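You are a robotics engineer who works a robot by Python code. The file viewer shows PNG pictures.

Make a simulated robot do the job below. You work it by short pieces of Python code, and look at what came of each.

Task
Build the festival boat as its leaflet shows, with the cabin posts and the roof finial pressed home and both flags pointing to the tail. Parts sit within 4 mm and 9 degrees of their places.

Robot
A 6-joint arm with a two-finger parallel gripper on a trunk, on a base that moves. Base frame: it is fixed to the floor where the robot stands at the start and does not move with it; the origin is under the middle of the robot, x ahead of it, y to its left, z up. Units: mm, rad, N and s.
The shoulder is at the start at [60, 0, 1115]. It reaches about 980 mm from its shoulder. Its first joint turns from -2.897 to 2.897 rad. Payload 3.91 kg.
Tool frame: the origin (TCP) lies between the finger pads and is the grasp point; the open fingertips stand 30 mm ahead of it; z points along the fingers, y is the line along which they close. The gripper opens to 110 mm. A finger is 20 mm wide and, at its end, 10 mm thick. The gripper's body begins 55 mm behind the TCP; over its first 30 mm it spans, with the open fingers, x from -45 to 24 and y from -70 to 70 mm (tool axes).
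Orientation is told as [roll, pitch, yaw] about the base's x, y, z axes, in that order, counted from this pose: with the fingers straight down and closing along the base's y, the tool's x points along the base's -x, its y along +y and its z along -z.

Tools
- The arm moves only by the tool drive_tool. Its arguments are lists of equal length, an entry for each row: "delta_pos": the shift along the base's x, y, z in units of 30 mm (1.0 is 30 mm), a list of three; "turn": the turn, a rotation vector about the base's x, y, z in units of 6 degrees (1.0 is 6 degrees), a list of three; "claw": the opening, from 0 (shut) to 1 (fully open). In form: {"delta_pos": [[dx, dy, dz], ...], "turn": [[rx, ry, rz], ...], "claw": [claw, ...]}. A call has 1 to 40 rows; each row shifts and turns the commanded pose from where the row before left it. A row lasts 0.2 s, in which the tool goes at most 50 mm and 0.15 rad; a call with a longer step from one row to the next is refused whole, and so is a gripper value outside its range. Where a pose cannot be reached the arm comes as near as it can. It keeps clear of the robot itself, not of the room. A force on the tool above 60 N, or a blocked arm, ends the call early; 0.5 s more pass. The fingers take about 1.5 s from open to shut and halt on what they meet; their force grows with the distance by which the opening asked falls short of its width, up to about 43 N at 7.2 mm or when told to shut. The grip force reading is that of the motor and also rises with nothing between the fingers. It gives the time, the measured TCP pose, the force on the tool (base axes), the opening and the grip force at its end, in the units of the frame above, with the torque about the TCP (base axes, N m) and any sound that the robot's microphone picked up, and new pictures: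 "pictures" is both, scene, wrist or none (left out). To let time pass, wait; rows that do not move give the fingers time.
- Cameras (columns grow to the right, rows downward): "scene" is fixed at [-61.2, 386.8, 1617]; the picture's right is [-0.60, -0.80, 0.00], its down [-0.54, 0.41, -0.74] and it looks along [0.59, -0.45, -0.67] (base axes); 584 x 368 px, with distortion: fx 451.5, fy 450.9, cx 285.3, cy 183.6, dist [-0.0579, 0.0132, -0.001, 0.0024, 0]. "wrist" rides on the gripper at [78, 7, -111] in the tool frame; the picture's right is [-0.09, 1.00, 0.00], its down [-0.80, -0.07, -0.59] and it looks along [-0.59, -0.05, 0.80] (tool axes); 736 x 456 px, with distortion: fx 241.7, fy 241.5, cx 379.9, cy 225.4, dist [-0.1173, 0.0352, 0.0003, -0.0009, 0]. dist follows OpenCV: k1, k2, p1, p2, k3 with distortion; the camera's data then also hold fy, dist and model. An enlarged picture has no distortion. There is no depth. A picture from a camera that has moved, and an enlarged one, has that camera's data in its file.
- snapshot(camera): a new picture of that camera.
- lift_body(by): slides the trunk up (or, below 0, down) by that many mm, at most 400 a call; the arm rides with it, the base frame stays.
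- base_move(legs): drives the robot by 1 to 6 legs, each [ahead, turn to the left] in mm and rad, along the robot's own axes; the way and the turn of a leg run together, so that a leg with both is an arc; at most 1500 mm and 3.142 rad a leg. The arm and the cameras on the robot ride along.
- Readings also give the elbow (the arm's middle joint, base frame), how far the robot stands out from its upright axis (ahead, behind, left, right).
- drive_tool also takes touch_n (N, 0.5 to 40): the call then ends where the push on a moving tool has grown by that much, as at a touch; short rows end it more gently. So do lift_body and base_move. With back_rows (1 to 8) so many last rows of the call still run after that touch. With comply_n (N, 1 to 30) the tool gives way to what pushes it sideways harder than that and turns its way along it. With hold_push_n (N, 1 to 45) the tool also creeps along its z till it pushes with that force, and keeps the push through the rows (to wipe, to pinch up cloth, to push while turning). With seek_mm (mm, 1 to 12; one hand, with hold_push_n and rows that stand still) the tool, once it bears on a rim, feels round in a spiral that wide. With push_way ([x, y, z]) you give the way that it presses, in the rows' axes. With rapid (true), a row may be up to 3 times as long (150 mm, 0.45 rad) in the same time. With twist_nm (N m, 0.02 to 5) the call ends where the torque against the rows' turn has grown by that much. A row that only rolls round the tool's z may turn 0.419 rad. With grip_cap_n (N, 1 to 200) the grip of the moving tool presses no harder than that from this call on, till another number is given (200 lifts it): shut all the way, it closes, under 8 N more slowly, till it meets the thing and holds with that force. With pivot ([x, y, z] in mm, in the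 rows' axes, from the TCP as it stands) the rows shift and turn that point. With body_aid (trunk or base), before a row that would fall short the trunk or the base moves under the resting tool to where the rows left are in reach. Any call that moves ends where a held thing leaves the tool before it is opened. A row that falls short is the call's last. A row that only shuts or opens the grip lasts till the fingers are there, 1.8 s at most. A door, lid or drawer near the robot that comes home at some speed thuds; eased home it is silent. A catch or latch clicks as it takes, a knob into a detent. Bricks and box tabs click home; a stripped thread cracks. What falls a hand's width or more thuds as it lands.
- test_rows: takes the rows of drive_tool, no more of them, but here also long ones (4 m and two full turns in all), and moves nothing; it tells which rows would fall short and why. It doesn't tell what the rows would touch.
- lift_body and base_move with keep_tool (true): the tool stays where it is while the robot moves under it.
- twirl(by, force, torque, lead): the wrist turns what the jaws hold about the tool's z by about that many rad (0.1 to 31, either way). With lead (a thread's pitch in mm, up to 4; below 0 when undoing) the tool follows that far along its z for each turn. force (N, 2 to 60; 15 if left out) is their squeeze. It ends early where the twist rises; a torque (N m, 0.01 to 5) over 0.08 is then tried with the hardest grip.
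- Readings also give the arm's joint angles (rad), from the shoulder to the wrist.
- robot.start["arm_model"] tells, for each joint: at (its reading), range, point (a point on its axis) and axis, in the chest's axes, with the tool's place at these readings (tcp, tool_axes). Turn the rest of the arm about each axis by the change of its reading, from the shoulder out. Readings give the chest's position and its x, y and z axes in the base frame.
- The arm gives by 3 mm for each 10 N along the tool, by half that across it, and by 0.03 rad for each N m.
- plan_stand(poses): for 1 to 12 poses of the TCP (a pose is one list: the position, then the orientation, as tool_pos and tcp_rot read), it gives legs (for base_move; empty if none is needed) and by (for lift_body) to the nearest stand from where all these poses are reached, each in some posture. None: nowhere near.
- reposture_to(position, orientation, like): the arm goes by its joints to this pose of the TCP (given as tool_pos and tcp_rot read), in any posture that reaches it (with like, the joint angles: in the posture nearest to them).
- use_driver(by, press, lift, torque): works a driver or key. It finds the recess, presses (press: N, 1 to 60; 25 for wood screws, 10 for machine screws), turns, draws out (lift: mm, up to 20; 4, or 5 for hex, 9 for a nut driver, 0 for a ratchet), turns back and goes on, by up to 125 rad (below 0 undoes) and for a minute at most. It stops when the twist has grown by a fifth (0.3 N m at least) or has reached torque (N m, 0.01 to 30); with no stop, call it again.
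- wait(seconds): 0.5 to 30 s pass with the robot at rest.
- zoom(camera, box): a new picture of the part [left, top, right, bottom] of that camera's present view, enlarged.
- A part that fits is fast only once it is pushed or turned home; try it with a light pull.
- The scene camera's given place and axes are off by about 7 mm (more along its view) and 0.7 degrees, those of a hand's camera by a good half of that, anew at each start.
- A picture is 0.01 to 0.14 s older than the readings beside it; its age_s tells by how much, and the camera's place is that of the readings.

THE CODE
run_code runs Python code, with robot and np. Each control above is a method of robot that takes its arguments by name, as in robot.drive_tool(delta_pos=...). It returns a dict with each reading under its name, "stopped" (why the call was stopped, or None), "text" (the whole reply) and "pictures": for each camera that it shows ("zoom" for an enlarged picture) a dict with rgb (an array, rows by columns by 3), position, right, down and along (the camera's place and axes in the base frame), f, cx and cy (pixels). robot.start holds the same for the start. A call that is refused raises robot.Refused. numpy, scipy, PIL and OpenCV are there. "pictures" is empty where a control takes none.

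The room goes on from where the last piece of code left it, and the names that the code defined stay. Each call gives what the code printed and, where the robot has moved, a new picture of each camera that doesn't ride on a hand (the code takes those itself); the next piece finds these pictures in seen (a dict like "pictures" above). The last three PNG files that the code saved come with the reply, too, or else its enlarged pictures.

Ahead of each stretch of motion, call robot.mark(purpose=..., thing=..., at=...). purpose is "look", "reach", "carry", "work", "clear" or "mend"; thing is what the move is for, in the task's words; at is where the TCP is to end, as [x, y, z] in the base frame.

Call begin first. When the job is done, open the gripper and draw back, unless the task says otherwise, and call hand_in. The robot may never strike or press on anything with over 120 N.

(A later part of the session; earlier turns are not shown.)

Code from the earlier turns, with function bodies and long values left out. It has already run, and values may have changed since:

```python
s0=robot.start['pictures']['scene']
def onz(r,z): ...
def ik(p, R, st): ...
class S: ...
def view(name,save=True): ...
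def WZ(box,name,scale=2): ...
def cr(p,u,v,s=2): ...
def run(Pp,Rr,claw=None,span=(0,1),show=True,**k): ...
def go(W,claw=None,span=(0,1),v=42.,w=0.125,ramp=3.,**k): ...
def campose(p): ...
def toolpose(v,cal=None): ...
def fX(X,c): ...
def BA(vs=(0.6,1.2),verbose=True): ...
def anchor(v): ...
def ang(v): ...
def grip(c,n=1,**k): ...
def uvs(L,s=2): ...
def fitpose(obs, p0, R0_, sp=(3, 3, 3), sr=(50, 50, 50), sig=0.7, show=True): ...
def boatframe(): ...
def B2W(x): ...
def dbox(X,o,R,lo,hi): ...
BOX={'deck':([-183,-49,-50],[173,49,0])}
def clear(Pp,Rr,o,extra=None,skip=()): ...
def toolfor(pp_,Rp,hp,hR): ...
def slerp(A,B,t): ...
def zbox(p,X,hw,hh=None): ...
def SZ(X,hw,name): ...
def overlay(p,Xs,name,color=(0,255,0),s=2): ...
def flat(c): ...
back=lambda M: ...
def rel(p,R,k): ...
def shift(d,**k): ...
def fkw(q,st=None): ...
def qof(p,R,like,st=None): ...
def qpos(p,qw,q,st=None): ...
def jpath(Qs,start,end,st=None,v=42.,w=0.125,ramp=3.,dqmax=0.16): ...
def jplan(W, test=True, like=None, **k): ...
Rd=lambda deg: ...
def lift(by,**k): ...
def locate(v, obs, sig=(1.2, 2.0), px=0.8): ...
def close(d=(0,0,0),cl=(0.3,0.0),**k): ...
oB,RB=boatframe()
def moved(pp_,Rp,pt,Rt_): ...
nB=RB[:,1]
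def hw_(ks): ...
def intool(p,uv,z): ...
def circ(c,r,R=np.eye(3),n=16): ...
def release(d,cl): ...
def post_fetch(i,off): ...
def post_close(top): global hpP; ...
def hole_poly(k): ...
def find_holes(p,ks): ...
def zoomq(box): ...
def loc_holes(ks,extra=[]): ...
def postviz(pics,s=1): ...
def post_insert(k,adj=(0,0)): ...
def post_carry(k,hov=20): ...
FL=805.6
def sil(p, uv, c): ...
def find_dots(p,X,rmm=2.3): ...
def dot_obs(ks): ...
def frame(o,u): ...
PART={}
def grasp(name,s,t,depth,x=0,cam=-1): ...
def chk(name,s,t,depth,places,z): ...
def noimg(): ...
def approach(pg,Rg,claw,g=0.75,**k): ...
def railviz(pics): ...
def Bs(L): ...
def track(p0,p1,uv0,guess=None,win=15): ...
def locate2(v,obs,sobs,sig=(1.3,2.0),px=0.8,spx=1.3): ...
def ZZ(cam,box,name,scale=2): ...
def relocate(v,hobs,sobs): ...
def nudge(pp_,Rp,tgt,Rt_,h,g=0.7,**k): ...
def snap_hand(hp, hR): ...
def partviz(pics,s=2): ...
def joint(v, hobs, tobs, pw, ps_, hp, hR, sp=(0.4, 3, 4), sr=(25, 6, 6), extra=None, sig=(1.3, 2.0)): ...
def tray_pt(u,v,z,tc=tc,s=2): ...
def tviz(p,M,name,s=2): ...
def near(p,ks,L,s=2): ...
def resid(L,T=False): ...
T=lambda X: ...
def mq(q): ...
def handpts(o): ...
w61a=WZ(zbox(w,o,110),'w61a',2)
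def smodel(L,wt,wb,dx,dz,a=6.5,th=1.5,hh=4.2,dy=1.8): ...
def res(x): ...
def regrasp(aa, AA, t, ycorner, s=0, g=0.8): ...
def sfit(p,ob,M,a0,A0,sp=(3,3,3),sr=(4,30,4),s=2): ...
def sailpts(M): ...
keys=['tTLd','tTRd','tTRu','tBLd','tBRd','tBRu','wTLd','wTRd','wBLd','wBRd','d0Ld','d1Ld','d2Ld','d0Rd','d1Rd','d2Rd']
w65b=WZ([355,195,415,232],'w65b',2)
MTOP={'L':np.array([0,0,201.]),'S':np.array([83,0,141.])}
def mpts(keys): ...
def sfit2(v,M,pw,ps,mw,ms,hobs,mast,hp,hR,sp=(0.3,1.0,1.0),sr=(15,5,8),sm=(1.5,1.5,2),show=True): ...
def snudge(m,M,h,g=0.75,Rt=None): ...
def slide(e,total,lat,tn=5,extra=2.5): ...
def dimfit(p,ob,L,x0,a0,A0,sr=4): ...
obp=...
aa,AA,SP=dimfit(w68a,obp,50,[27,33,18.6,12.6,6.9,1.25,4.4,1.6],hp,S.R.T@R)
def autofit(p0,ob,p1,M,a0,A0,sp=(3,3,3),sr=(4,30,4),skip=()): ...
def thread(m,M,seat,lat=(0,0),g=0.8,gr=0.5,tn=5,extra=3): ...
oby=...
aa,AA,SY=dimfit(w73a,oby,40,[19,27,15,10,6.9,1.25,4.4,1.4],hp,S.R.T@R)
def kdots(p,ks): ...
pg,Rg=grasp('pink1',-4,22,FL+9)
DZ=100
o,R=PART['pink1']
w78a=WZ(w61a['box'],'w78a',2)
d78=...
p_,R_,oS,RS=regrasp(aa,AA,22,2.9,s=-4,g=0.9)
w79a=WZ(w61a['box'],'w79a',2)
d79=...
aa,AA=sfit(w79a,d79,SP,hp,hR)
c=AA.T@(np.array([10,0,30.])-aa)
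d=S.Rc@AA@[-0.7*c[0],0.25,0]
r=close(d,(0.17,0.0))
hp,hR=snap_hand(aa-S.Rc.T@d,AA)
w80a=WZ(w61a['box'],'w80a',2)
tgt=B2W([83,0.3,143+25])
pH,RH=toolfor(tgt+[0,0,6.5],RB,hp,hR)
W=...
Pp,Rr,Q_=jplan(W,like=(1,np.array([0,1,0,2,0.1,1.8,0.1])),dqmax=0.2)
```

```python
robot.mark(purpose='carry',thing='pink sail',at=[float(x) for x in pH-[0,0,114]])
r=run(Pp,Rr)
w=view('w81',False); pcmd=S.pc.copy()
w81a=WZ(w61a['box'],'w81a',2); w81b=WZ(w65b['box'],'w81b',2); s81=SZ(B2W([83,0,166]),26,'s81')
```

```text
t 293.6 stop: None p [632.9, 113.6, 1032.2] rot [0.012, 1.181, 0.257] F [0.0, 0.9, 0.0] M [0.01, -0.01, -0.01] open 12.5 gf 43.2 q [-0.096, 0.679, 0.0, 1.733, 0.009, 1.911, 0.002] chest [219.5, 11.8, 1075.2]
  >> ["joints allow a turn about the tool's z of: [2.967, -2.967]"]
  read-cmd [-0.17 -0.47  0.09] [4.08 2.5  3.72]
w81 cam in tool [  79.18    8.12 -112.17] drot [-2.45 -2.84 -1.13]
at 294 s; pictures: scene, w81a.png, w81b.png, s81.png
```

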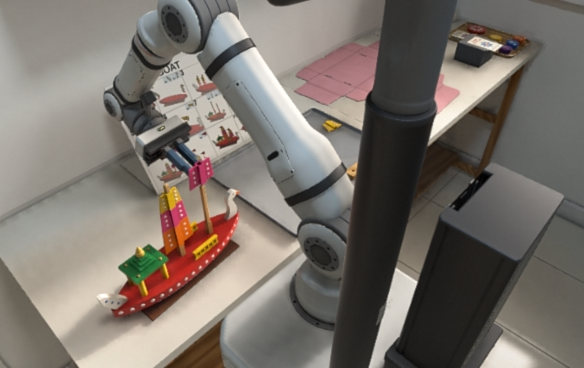

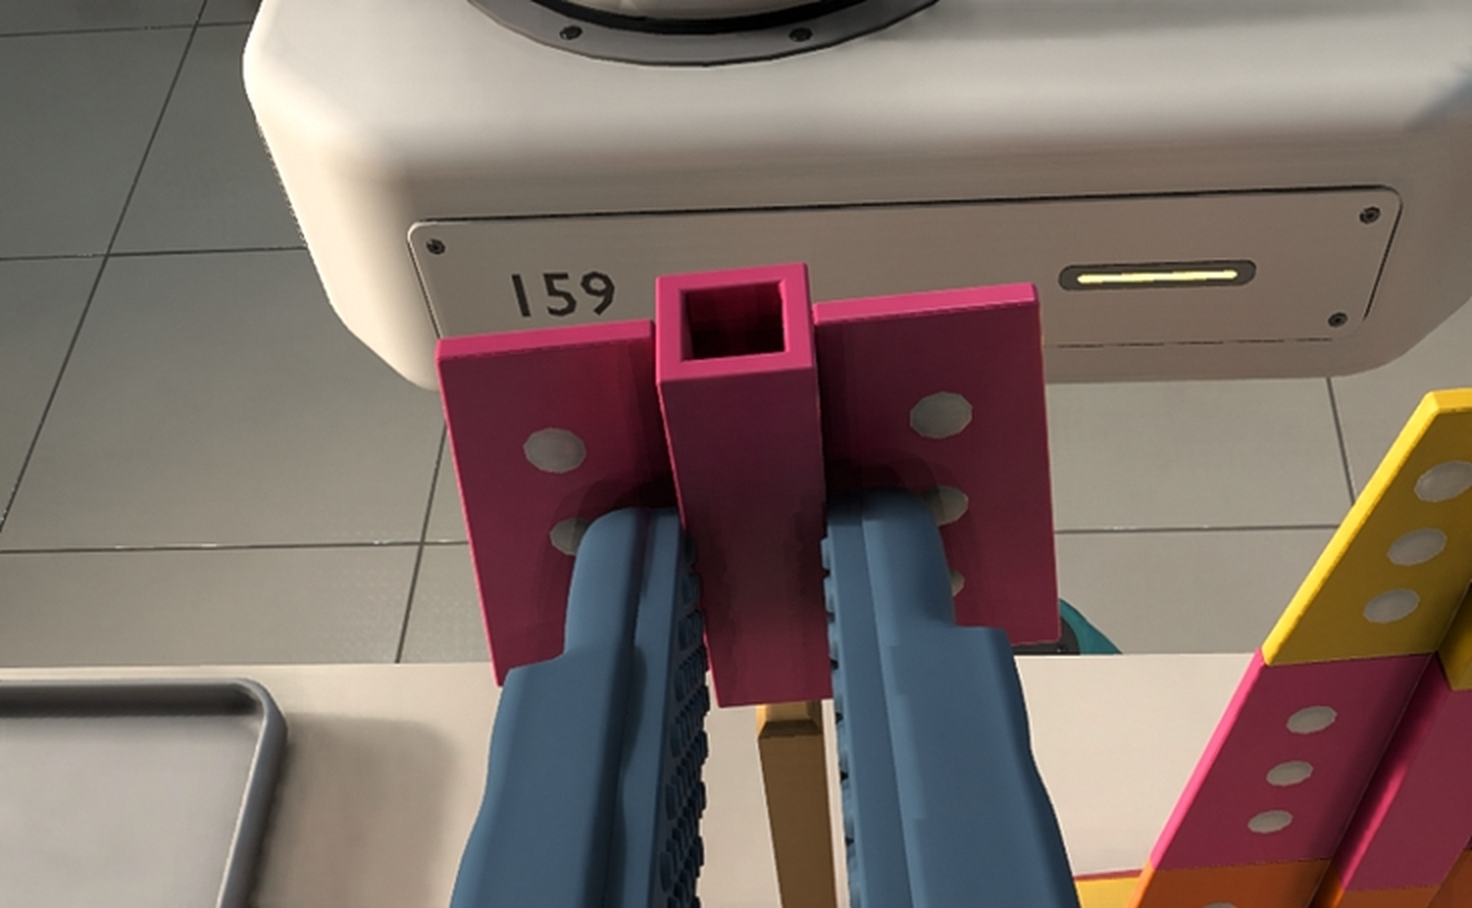

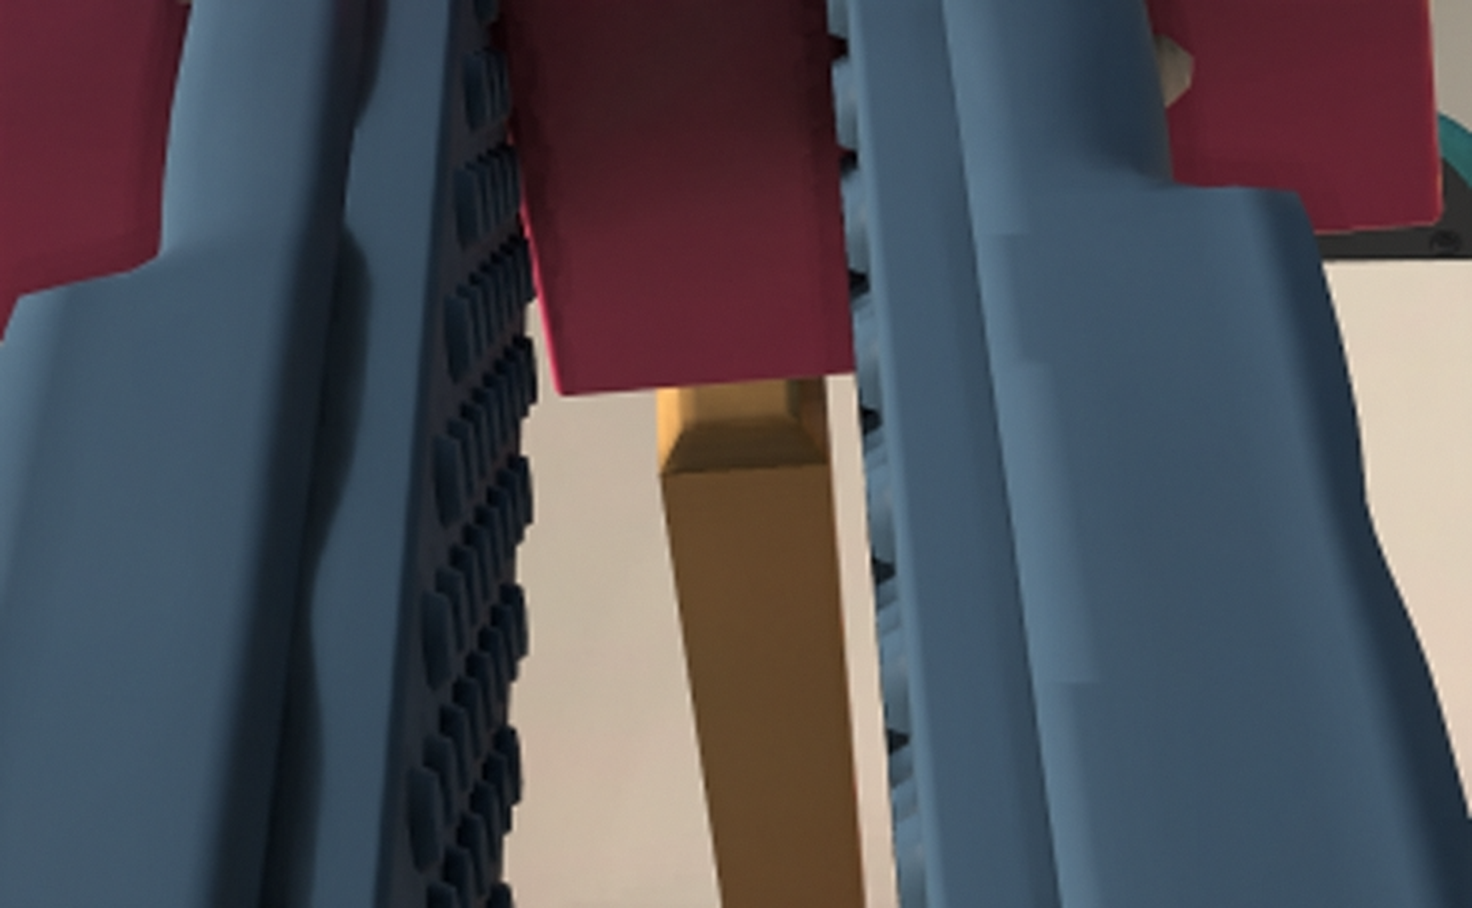

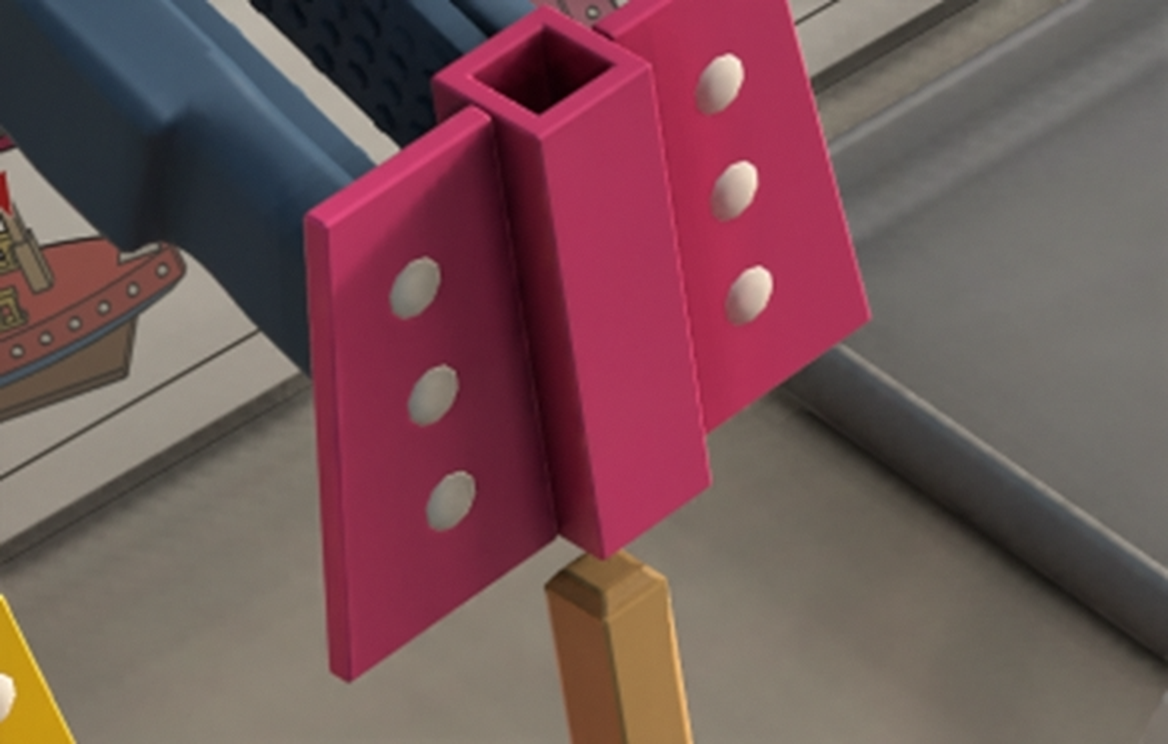

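```python
hp1,hR1=hp.copy(),hR.copy(); MTOP['S']=np.array([83,0.4,140.4])
pw=[(w81a,dict(tTLu=(658,382),tTRu=(814,368),tTLd=(656,277),tTRd=(806,262),wTLu=(437,359),wTLd=(438,340),wTRu=(1038,301),wTRd=(1034,283),wBRu=(1059,640),wBLu=(498,687),hTLd=(682,290),hTRd=(783,281),hTRu=(787,350),hTLu=(685,361),d0Lu=(555,451),d0Ru=(941,415))),(w81b,dict(tBLu=(560,398),wBRu=(1441,222)))]
ps=[(s81,dict(tTLd=(650,65),tTRd=(541,137),tTRu=(433,79),tTLu=(544,6),tBLd=(711,483),tBRd=(604,561),jBRd=(559,535),wTRd=(326,226),wBLd=(872,316),wBRd=(350,684),d0Ld=(720,84),d1Ld=(734,190),d2Ld=(749,295),d0Rd=(415,288),d1Rd=(433,395),d2Rd=(451,501)))]
mw=[(w81b,{'++':(661,475),'-+':(830,464)})]; ms=[(s81,{'--':(607,621),'+-':(667,579),'-+':(545,588)})]
hobs=[(w81a,Bs([SY[k]+[0,0.4,165] for k in('d0Lu','d1Lu','d2Lu')]+[SP[k]+[0,0.3,120] for k in('d0Lu','d1Lu','d2Lu')]),uvs([(1445,481),(1417,546),(1391,606),(1312,720),(1290,773),(1270,821)]))]
hp,hR,m=sfit2('w81',SP,pw,ps,mw,ms,hobs,'S',hp1,hR1,sr=(8,5,8),sm=(1,1,.6)); print(S.pc-pcmd); noimg()
```

```text
view [-1.78  0.26  0.38  1.37  3.72  4.52] hand [-0.13 -0.57 -0.05  7.89 -0.17  3.29] mast [ 83.15   0.48 140.34]
   [-0.3, 0.3, 1.2, -0.4, 0.9, -0.5, 0.3, -0.0, -1.0, -0.6, -0.2, -0.0, 0.7, -0.1, 1.1, -0.4, 1.4, 1.0, -0.7, 1.1, 1.1, 1.6, -1.6, 1.1, -0.7, 1.0, -0.4, -0.4, -0.4, -1.1, 0.8, -0.6]
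   [-1.4, 0.4, 0.4, -0.5]
   [3.9, -2.6, -0.9, 1.8, -1.5, -2.0, 1.5, -4.4, 2.1, 2.1, -0.0, 1.6, 1.3, 1.6, -0.6, 0.4, -1.0, 1.5, -1.6, 2.1, 0.1, -2.3, 0.5, -1.3, -0.3, -1.2, 0.3, 0.1, -0.1, 0.8, -0.8, 0.6]
   [1.6, 0.6, 0.1, 0.1]
   [-0.5, 0.8, 1.6, -1.1, 2.1, -1.6]
   [-1.5, -1.5, -1.9, -0.6, -1.8, -0.5, -1.2, -1.2, -1.0, -0.7, -0.8, -0.5]
mouth rel. mast top [ 1.02 -0.46 10.6 ] tilt deg [0.29 0.31 0.59] true-read [ 0.64 -0.68  1.3 ]
[ 0.47 -1.15  1.39]
at 294 s; pictures: n.png
```

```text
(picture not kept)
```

```python
MTOP['S']=m.copy()
r=thread(m,SP,35,lat=(-0.1,-0.2),gr=0.5,g=0.8)
s82=SZ(B2W([70,0,60]),45,'s82'); overlay(s82,[Bs([SP[k]+[83,0,60] for k in keys])],'s82')
```

```text
t 300.3 stop: stopped in row 17: the force on the tool changed by as much as was asked; the commanded pose now lies on the row's line, as far along as the tool got p [633.8, 115.7, 917.1] rot [0.0, 1.187, 0.243] F [0.7, 0.3, 1.2] M [0.01, 0.05, 0.0] open 12.5 gf 42.7 q [-0.098, 0.899, 0.0, 1.71, 0.012, 1.717, 0.005] chest [219.5, 11.8, 1075.2]
["joints allow a turn about the tool's z of: [2.967, -2.967]", "stopped in row 17: the force on the tool changed by as much as was asked; the commanded pose now lies on the row's line, as far along as the tool got"] went [  -1.82    1.38 -115.1 ] of 115.93907626637483 rows 17
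at 300 s; pictures: scene, s82.png
```

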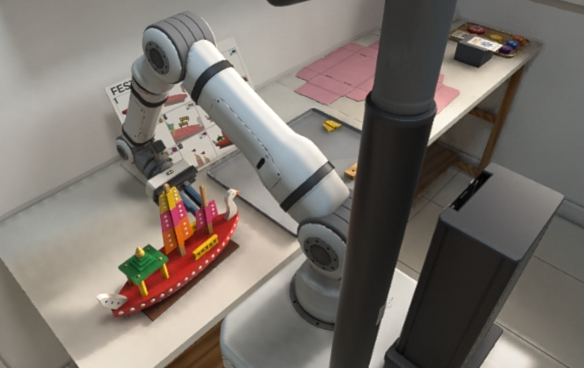

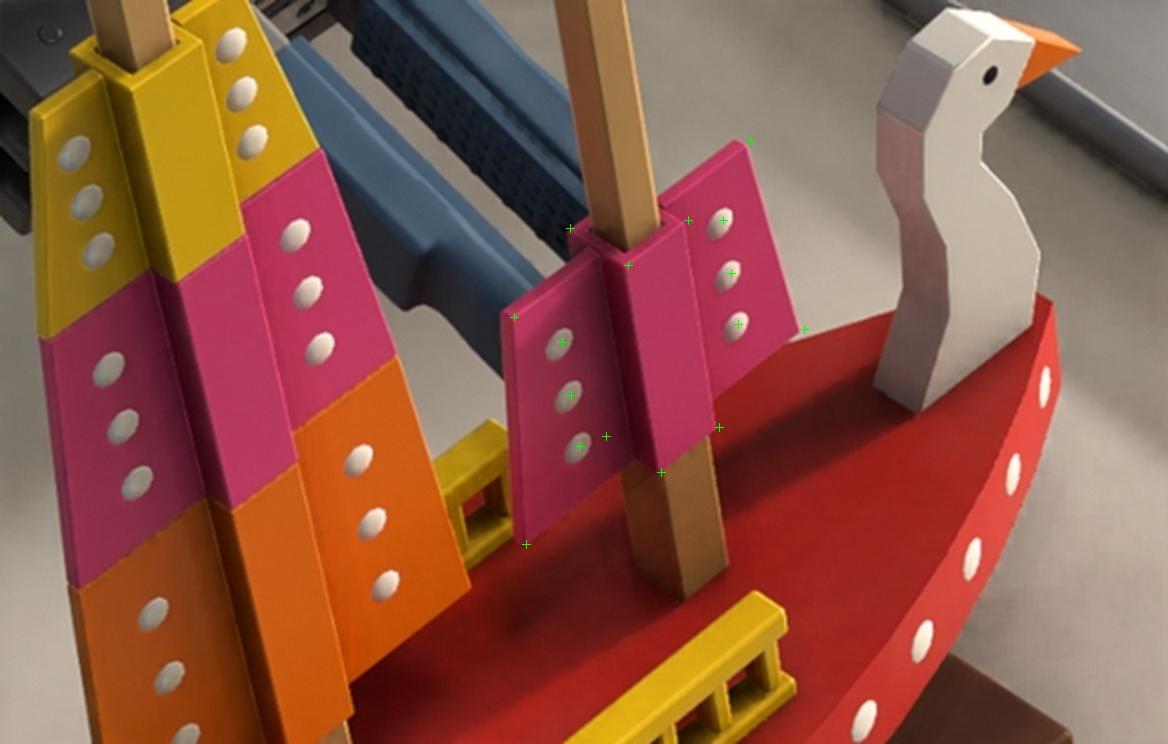

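```python
print([onz(cr(s0,u_,v_,1),805) for u_,v_ in [(5,218),(100,165),(275,80)]])
BOX['pinkS']=([49,-2,35],[117,2,85]); BOX['pinkST']=([76,-7,35],[90,7,85])
pg,Rg=grasp('yel2',-3,20,FL+9)
p0=S.pc.copy(); bk=p0+36*nB+[0,0,12]
W=[(bk,S.Rc),(np.array([720,-60,965.]),0.3),(np.array([775,-320,950.]),0.72),(pg+[-3,10,48],0.97),(pg+[0,0,12],Rg)]
Pp,Rr,Q_=jplan(W,like=(1,np.array([0,1,0,2,-0.2,1.5,2.5])),dqmax=0.2)
clear(Pp,Rr,20); print(np.round(Pp[::2]));print(Q_[::3]); print([(q,mq(q)) for q in ik(pg,Rg,S.st)])
o,R=PART['yel2']; q=ik(*toolfor(B2W([83,0,143+20+8]),RB,Rg.T@(o-pg),Rg.T@R),S.st)[0]; print(q,mq(q))
```

```text
[array([994.57, 484.14, 805.  ]), array([1054.47,  210.06,  805.  ]), array([1149.5 , -483.31,  805.  ])]
rows 31 min margin 0.19 min|q6| 1.47 end q [ 0.81  1.29  0.    0.66 -0.23  1.47  2.48]
every row is in reach
close: {('finger', 'mastS'): (3.5, 0), ('finger', 'orange'): (24.9, 0), ('finger', 'pinkS'): (2.5, 0), ('finger', 'pinkST'): (2.5, 0), ('wrist', 'leaf'): (13.3, 4), ('finger', 'table'): (20.6, 31)}
[[ 634.  115.  918.]
 [ 660.  121.  927.]
 [ 691.   92.  940.]
 [ 705.   48.  951.]
 [ 714.    3.  959.]
 [ 719.  -41.  965.]
 [ 723.  -84.  964.]
 [ 732. -129.  962.]
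 [ 742. -175.  959.]
 [ 754. -222.  956.]
 [ 764. -267.  954.]
 [ 773. -311.  951.]
 [ 782. -350.  945.]
 [ 790. -386.  931.]
 [ 799. -422.  907.]
 [ 805. -441.  865.]]
[[-0.1   0.9   0.    1.71  0.01  1.72  0.  ]
 [-0.07  0.92  0.    1.55  0.    1.82  0.05]
 [ 0.08  0.87  0.    1.54 -0.02  1.78  0.31]
 [ 0.23  0.83  0.    1.53 -0.05  1.74  0.58]
 [ 0.36  0.82  0.    1.5  -0.07  1.7   0.85]
 [ 0.48  0.85  0.    1.42 -0.1   1.66  1.12]
 [ 0.58  0.89  0.    1.29 -0.12  1.63  1.38]
 [ 0.67  0.94  0.    1.16 -0.15  1.59  1.65]
 [ 0.73  1.01  0.    1.02 -0.18  1.55  1.94]
 [ 0.78  1.11  0.    0.85 -0.2   1.5   2.24]
 [ 0.81  1.27  0.    0.67 -0.23  1.47  2.48]]
[(array([ 0.81,  1.31,  0.  ,  0.65, -0.23,  1.46,  2.49]), '0.25(j4)'), (array([ 0.81,  1.31,  0.  ,  0.65,  2.91, -1.46, -0.65]), '-0.05(j5)')]
[-0.1   0.71  0.    1.72  0.01  1.93  0.01] 0.08(j6)
at 300 s; pictures: scene
```

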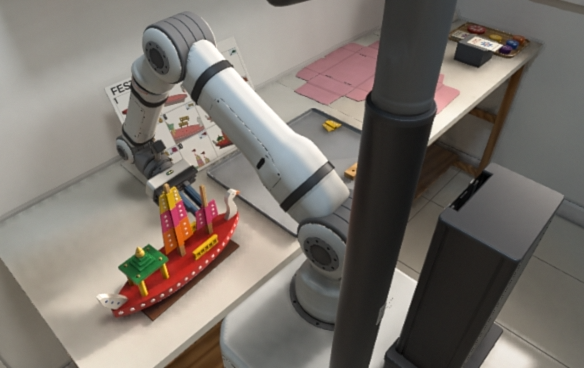

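```python
bk=p0+26*nB+[0,0,16]
W=[(bk,S.Rc),(np.array([685,-60,985.]),0.3),(np.array([755,-320,960.]),0.72),(pg+[-6,10,48],0.97),(pg+[0,0,12],Rg)]
Pp,Rr,Q_=jplan(W,like=(1,np.array([0,1,0,2,-0.2,1.5,2.5])),dqmax=0.2)
clear(Pp,Rr,20); print(np.round(Pp[::2]))
print([round(float(np.min([dbox(X@R_.T+p_,oB,RB,np.array(BOX['pinkS'][0]),np.array(BOX['pinkS'][1])).min() for X in handpts(20).values()])),1) for p_,R_ in zip(Pp[:7],Rr.as_matrix()[:7])])
```

```text
rows 31 min margin 0.21 min|q6| 1.47 end q [ 0.81  1.29  0.    0.66 -0.23  1.47  2.48]
every row is in reach
close: {('finger', 'mastS'): (3.5, 0), ('finger', 'orange'): (24.9, 0), ('finger', 'pinkS'): (2.5, 0), ('finger', 'pinkST'): (2.5, 0), ('wrist', 'leaf'): (26.9, 3), ('finger', 'table'): (20.6, 31)}
[[ 634.  115.  918.]
 [ 657.  121.  933.]
 [ 673.   83.  950.]
 [ 683.   40.  965.]
 [ 687.   -3.  978.]
 [ 686.  -46.  985.]
 [ 685.  -85.  982.]
 [ 693. -128.  978.]
 [ 706. -173.  973.]
 [ 722. -221.  969.]
 [ 738. -267.  966.]
 [ 752. -311.  961.]
 [ 765. -350.  953.]
 [ 779. -387.  936.]
 [ 794. -422.  908.]
 [ 804. -441.  865.]]
[2.5, 8.3, 25.8, 30.5, 35.5, 40.8, 51.4]
at 300 s; pictures: scene
```

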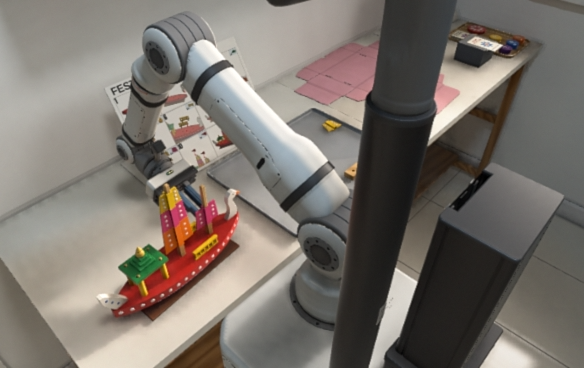

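```python
robot.mark(purpose='clear',thing='pink sail',at=[float(x) for x in S.p])
grip(0.18)
robot.mark(purpose='reach',thing='yellow sail',at=[float(x) for x in pg])
r=run(Pp,Rr)
w=view('w83',False); o,R=PART['yel2']
w83a=WZ(w61a['box'],'w83a',2)
hp,hR=S.Rc.T@(o-S.pc),S.Rc.T@R; tviz(w83a,[SY[k] for k in oby],'w83a')
```

```text
t 301.1 stop: None p [632.5, 114.4, 916.9] rot [0.0, 1.187, 0.243] F [0.3, -0.1, -0.4] M [-0.04, 0.0, 0.05] open 19.6 gf 0.1 q [-0.096, 0.899, 0.0, 1.712, 0.01, 1.716, 0.005] chest [219.6, 11.8, 1075.2]
  >> ['mean force: [-0.08, -0.06, 0.41]', "joints allow a turn about the tool's z of: [2.967, -2.967]"]
t 307.8 stop: None p [803.8, -443.0, 857.5] rot [0.007, -0.353, -3.091] F [-0.5, 0.7, 0.0] M [0.01, -0.02, 0.01] open 19.6 gf 0.1 q [0.813, 1.281, 0.0, 0.668, -0.232, 1.463, 2.491] chest [219.5, 11.8, 1075.2]
  >> ["joints allow a turn about the tool's z of: [0.524, -5.411]"]
  read-cmd [-1.14 -0.75 -0.71] [-6.77  3.58 -1.17]
w83 cam in tool [  77.56    7.62 -111.65] drot [-1.   -1.66 -0.83]
[[665, 347], [810, 333], [665, 255], [803, 241], [712, 620], [830, 610], [541, 319], [542, 303], [934, 282], [931, 266], [999, 559], [689, 268], [780, 259], [784, 319], [690, 328], [599, 395], [615, 468], [894, 368], [895, 443]]
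at 308 s; pictures: scene, w83a.png
```

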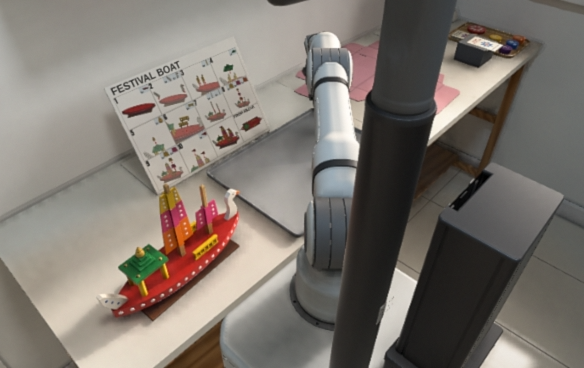

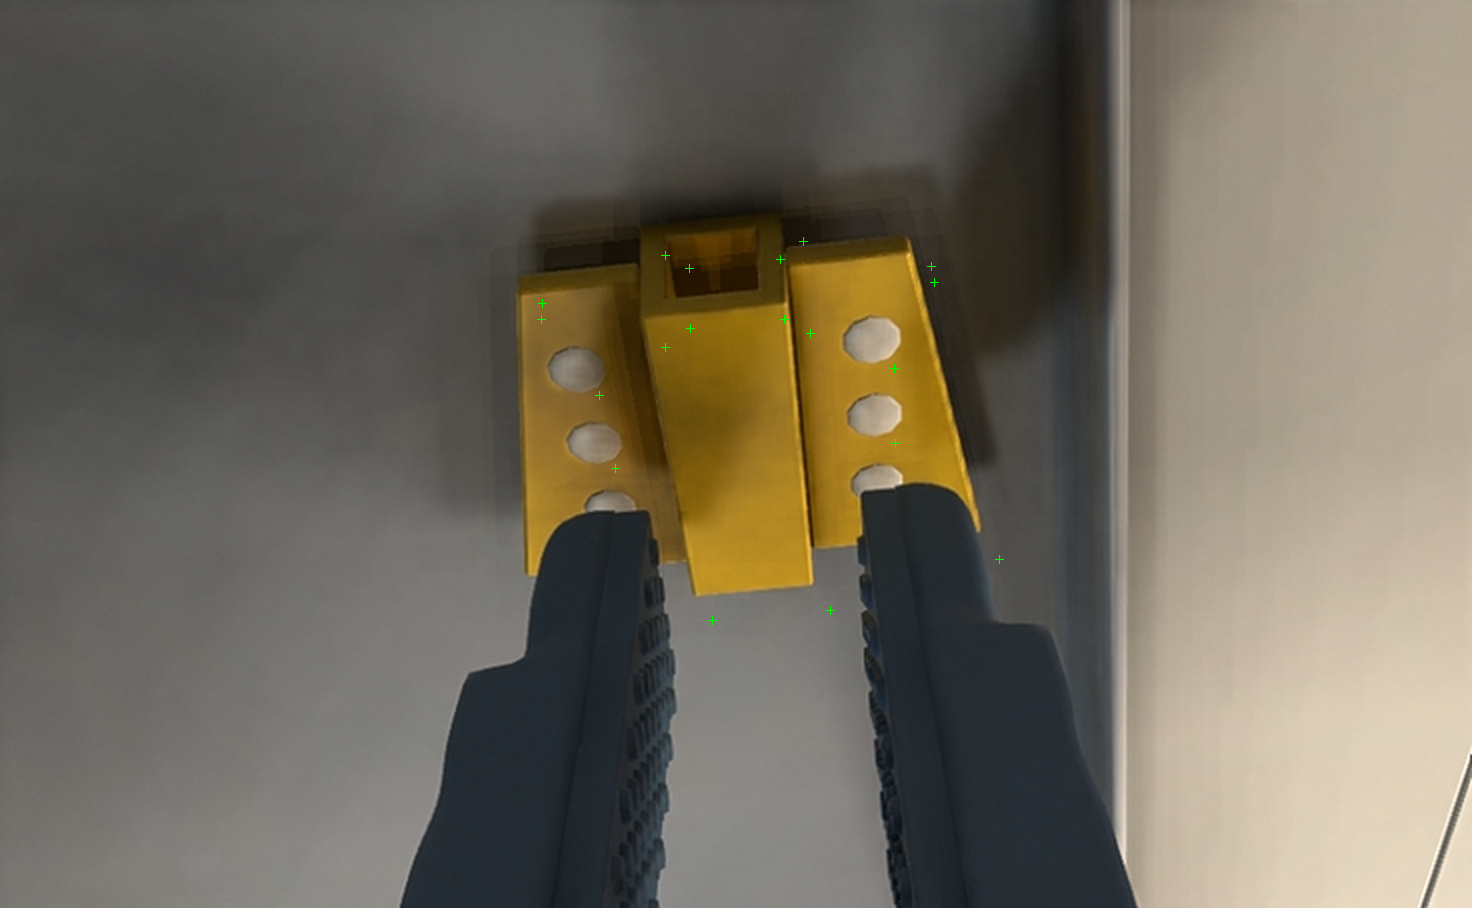

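```python
d83=dict(tTLu=(642,321),tTRu=(788,305),tTLd=(640,229),tTRd=(780,213),tBLu=(694,596),tBRu=(812,585),wTLu=(517,294),wTLd=(519,277),wTRu=(912,253),wTRd=(908,236),wBLu=(527,576),wBRu=(981,531),d0Lu=(576,369),d1Lu=(595,442),d0Ru=(872,339),d1Ru=(875,415))
aa,AA=sfit(w83a,d83,SY,hp,S.R.T@R); print(S.p+S.R@aa)
p_,R_,oS,RS=regrasp(aa,AA,20,2.9,s=-3,g=0.9)
r=go([(p_,R_)],v=5,ramp=1.5,touch_n=2.5)
w=view('w84',False); w84a=WZ(w61a['box'],'w84a',2)
hp,hR=S.Rc.T@(oS-S.pc),S.Rc.T@RS
tviz(w84a,[SY[k] for k in d83],'w84a')
```

```text
fit d [ 1.94 -2.25  1.86 -3.43  3.95  1.86] sd [0.05 0.27 0.24 3.02 2.35 3.03] res px [-0.2 -1.4 -1.  -0.5  1.6 -1.3 -0.4 -0.1  0.6  0.   0.9 -0.   0.7 -0.2 -0.3  0.3 -1.6 -0.5 -0.1  0.2 -1.3 -0.5  0.3  1.3  1.1  0.8 -0.   1.3  0.1  0.6 -0.2
  0.4]
[ 798.14 -441.66  809.16]
move [  1.75   2.09 -13.86] rot [-0.   -0.    5.09]
t 309.6 stop: stopped in row 5: the force on the tool changed by as much as was asked; the commanded pose now lies on the row's line, as far along as the tool got p [805.2, -440.8, 845.4] rot [0.006, -0.353, -3.089] F [0.1, 0.0, 1.1] M [0.03, 0.0, 0.03] open 19.6 gf 0.0 q [0.808, 1.306, 0.0, 0.654, -0.232, 1.454, 2.494] chest [219.5, 11.8, 1075.2]
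  >> ["joints allow a turn about the tool's z of: [0.524, -5.411]", "stopped in row 5: the force on the tool changed by as much as was asked; the commanded pose now lies on the row's line, as far along as the tool got"]
w84 cam in tool [  78.54    8.59 -112.01] drot [-0.18  0.62 -0.26]
[[655, 414], [808, 398], [653, 313], [798, 297], [707, 682], [830, 671], [524, 385], [525, 367], [936, 341], [933, 323], [531, 660], [1005, 614], [586, 459], [604, 531], [895, 428], [896, 502]]
at 310 s; pictures: scene, w84a.png
```

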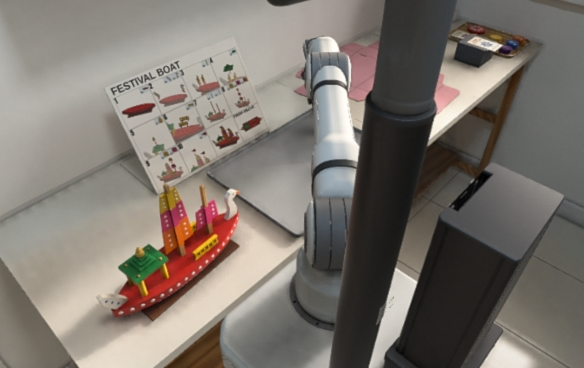

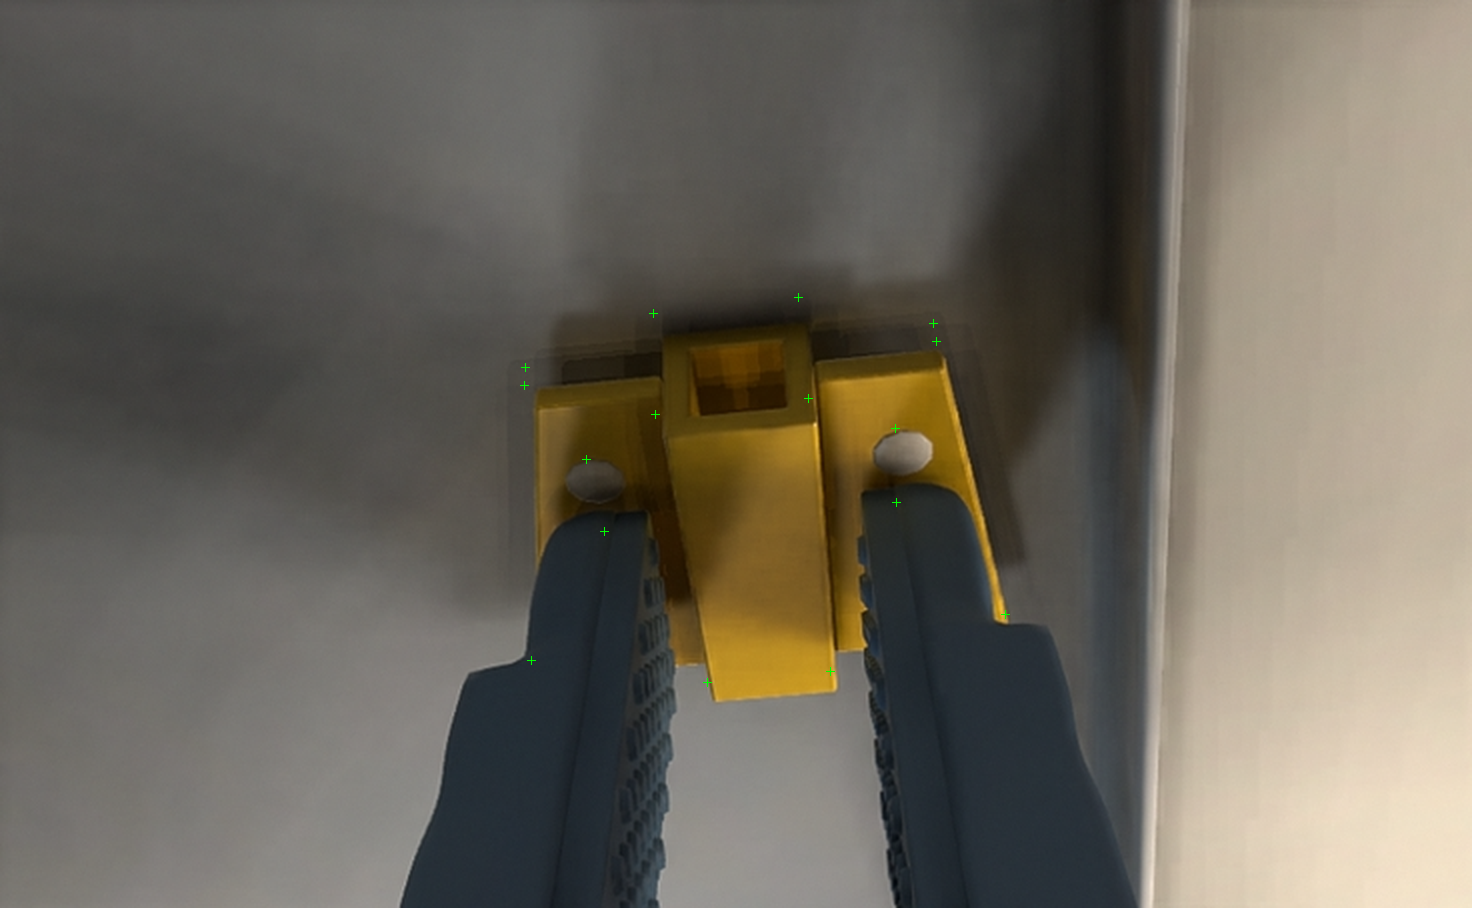

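```python
d84=dict(tTLu=(666,437),tTRu=(817,422),tTLd=(663,336),tTRd=(809,322),tBLu=(713,702),tBRu=(836,690),wTLu=(535,409),wTLd=(536,390),wTRu=(945,368),wTRd=(942,350),d0Lu=(595,481),d0Ru=(903,452))
aa,AA=sfit(w84a,d84,SY,hp,hR); c=AA.T@(np.array([10,0,30.])-aa); print(c)
assert c[1]<3.6
d=S.Rc@AA@[-0.7*c[0],0.2,0]
r=close(d,(0.17,0.0))
hp,hR=snap_hand(aa-S.Rc.T@d,AA)
w=view('w85',False); w85a=WZ(w61a['box'],'w85a',2); tviz(w85a,[SY[k] for k in d84],'w85a')
tgt=B2W([83,0.3,143+20]); pH,RH=toolfor(tgt+[0,0,6.5],RB,hp,hR)
W=[(S.pc+[-3,3,40],S.Rc),(np.array([750,-330,965.]),0.25),(np.array([685,-90,1035.]),0.65),(pH+[22,-55,26],0.92),(pH+[0,0,10],RH),(pH,RH)]
Pp,Rr,Q_=jplan(W,like=(1,np.array([0,1,0,2,0.1,1.8,0.1])),dqmax=0.2)
clear(Pp,Rr,13,extra=sailpts(SY)@hR.T+hp); print(np.round(Pp[::2]));print(Q_[::3])
```

```text
fit d [-0.56  1.31 -1.89  1.59 -7.06 -0.38] sd [0.06 0.28 0.28 3.19 3.12 3.34] res px [-0.3  1.4  0.6  1.6  0.5  0.3 -1.4 -0.2  0.2 -0.7 -0.3  0.4  0.  -1.1 -0.2 -0.3  0.3 -0.5  0.3 -0.7  0.4  0.1 -0.2 -0.5]
[-0.09  2.59  6.65]
t 310.6 stop: None p [804.8, -441.3, 844.3] rot [0.006, -0.353, -3.089] F [-1.0, -1.4, 0.4] M [0.02, -0.01, 0.02] open 12.7 gf 43.1 q [0.81, 1.302, 0.0, 0.665, -0.232, 1.449, 2.494] chest [219.5, 11.7, 1075.2]
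w85 cam in tool [  77.48    6.92 -111.1 ] drot [-1.57 -0.08 -1.26]
[[666, 436], [817, 423], [665, 334], [809, 321], [714, 699], [836, 689], [536, 405], [537, 387], [946, 367], [944, 349], [596, 478], [904, 451]]
rows 31 min margin 0.07 min|q6| 1.45 end q [-0.1   0.71  0.    1.72  0.01  1.92  0.01]
every row is in reach
close: {('finger', 'table'): (8.0, 0), ('part', 'table'): (-1.9, 0), ('part', 'mastS'): (4.6, 31), ('finger', 'mastS'): (13.1, 31), ('part', 'pinkL'): (22.3, 31), ('part', 'yelL'): (27.8, 30)}
[[ 805. -441.  846.]
 [ 804. -440.  873.]
 [ 787. -411.  924.]
 [ 771. -377.  944.]
 [ 755. -342.  960.]
 [ 740. -302.  977.]
 [ 726. -256.  994.]
 [ 714. -208. 1010.]
 [ 701. -161. 1022.]
 [ 691. -118. 1031.]
 [ 683.  -78. 1036.]
 [ 677.  -38. 1042.]
 [ 670.    2. 1047.]
 [ 660.   44. 1052.]
 [ 646.   88. 1051.]
 [ 633.  114. 1035.]]
[[ 0.81  1.3   0.    0.66 -0.23  1.45  2.5 ]
 [ 0.8   1.17  0.    0.77 -0.23  1.49  2.45]
 [ 0.77  1.03  0.    0.98 -0.2   1.55  2.14]
 [ 0.73  0.92  0.    1.16 -0.17  1.6   1.83]
 [ 0.66  0.81  0.    1.33 -0.14  1.65  1.54]
 [ 0.55  0.72  0.    1.47 -0.11  1.7   1.27]
 [ 0.44  0.67  0.    1.58 -0.09  1.75  1.  ]
 [ 0.32  0.65  0.    1.64 -0.06  1.81  0.72]
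 [ 0.19  0.64  0.    1.67 -0.03  1.86  0.45]
 [ 0.03  0.63  0.    1.7  -0.01  1.91  0.18]
 [-0.1   0.69  0.    1.72  0.01  1.94  0.01]]
at 311 s; pictures: scene, w85a.png
```

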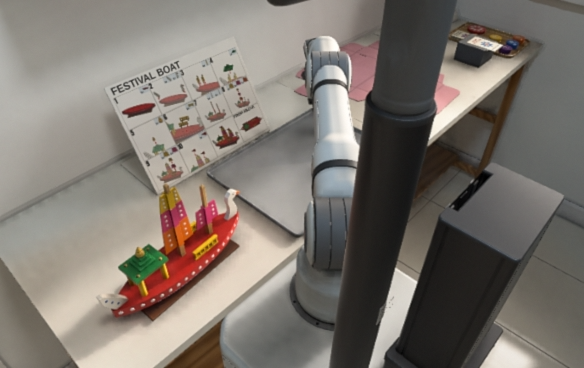

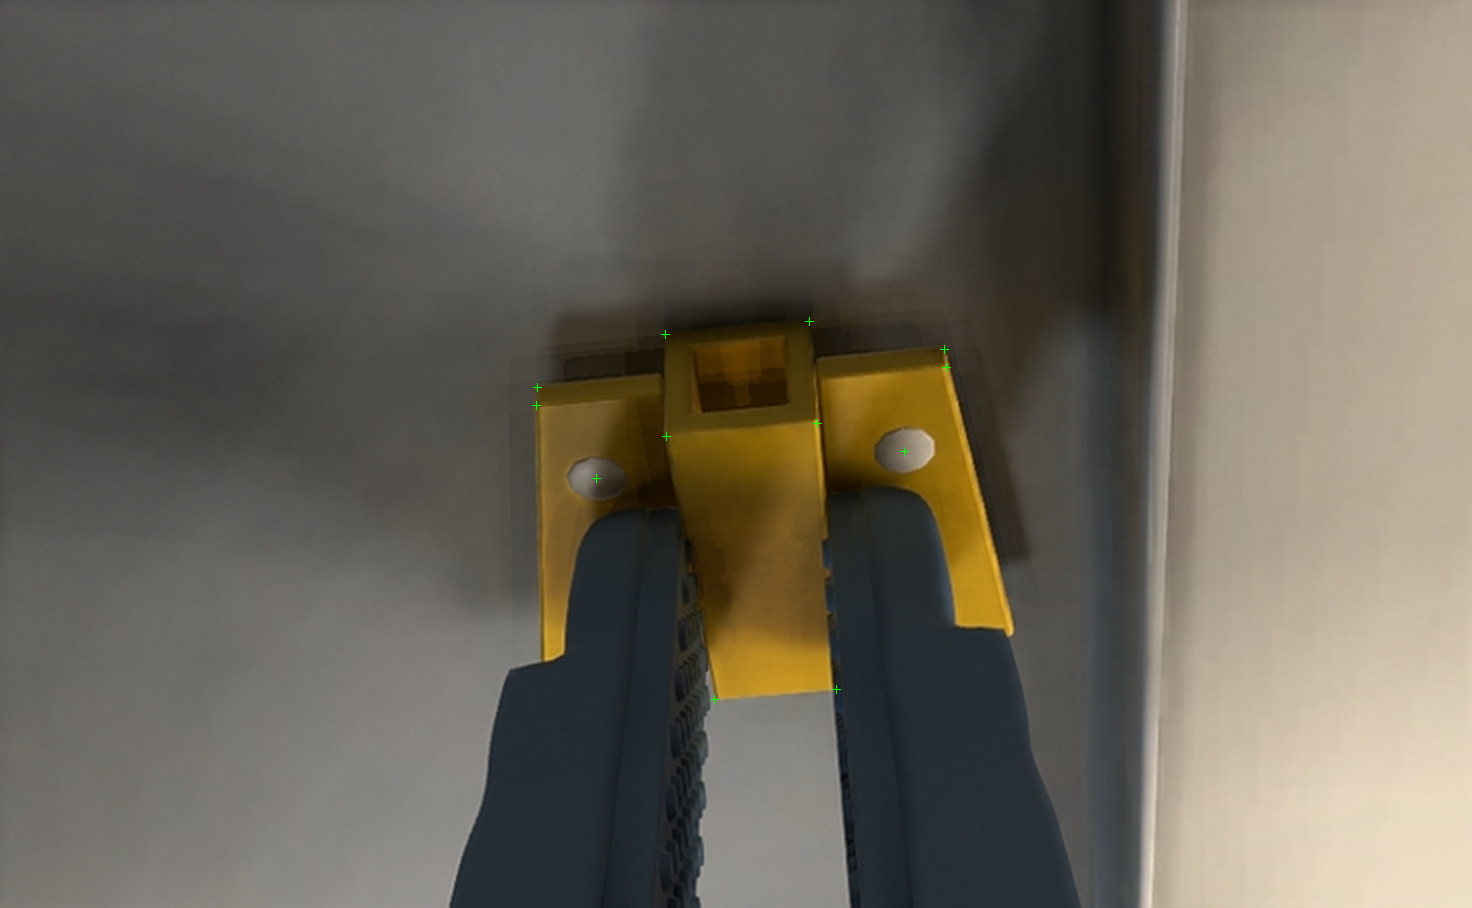

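```python
robot.mark(purpose='carry',thing='yellow sail',at=[float(x) for x in pH-[0,0,64]])
r=run(Pp,Rr)
w=view('w86',False); pcmd=S.pc.copy()
w86a=WZ(w61a['box'],'w86a',2); w86b=WZ(w65b['box'],'w86b',2); s86=SZ(B2W([83,0,162]),26,'s86')
```

```text
t 317.3 stop: None p [631.0, 112.9, 1025.2] rot [0.014, 1.213, 0.253] F [-0.3, 0.0, -0.3] M [0.01, 0.02, -0.03] open 12.7 gf 43.3 q [-0.093, 0.705, 0.0, 1.731, 0.01, 1.918, 0.002] chest [219.5, 11.7, 1075.2]
  >> ["joints allow a turn about the tool's z of: [2.967, -2.967]"]
  read-cmd [-2.23 -1.21 -2.34] [ 4.52  2.14 -2.29]
w86 cam in tool [  78.11    5.58 -111.96] drot [ 1.14 -1.89 -0.79]
at 317 s; pictures: scene, w86a.png, w86b.png, s86.png
```

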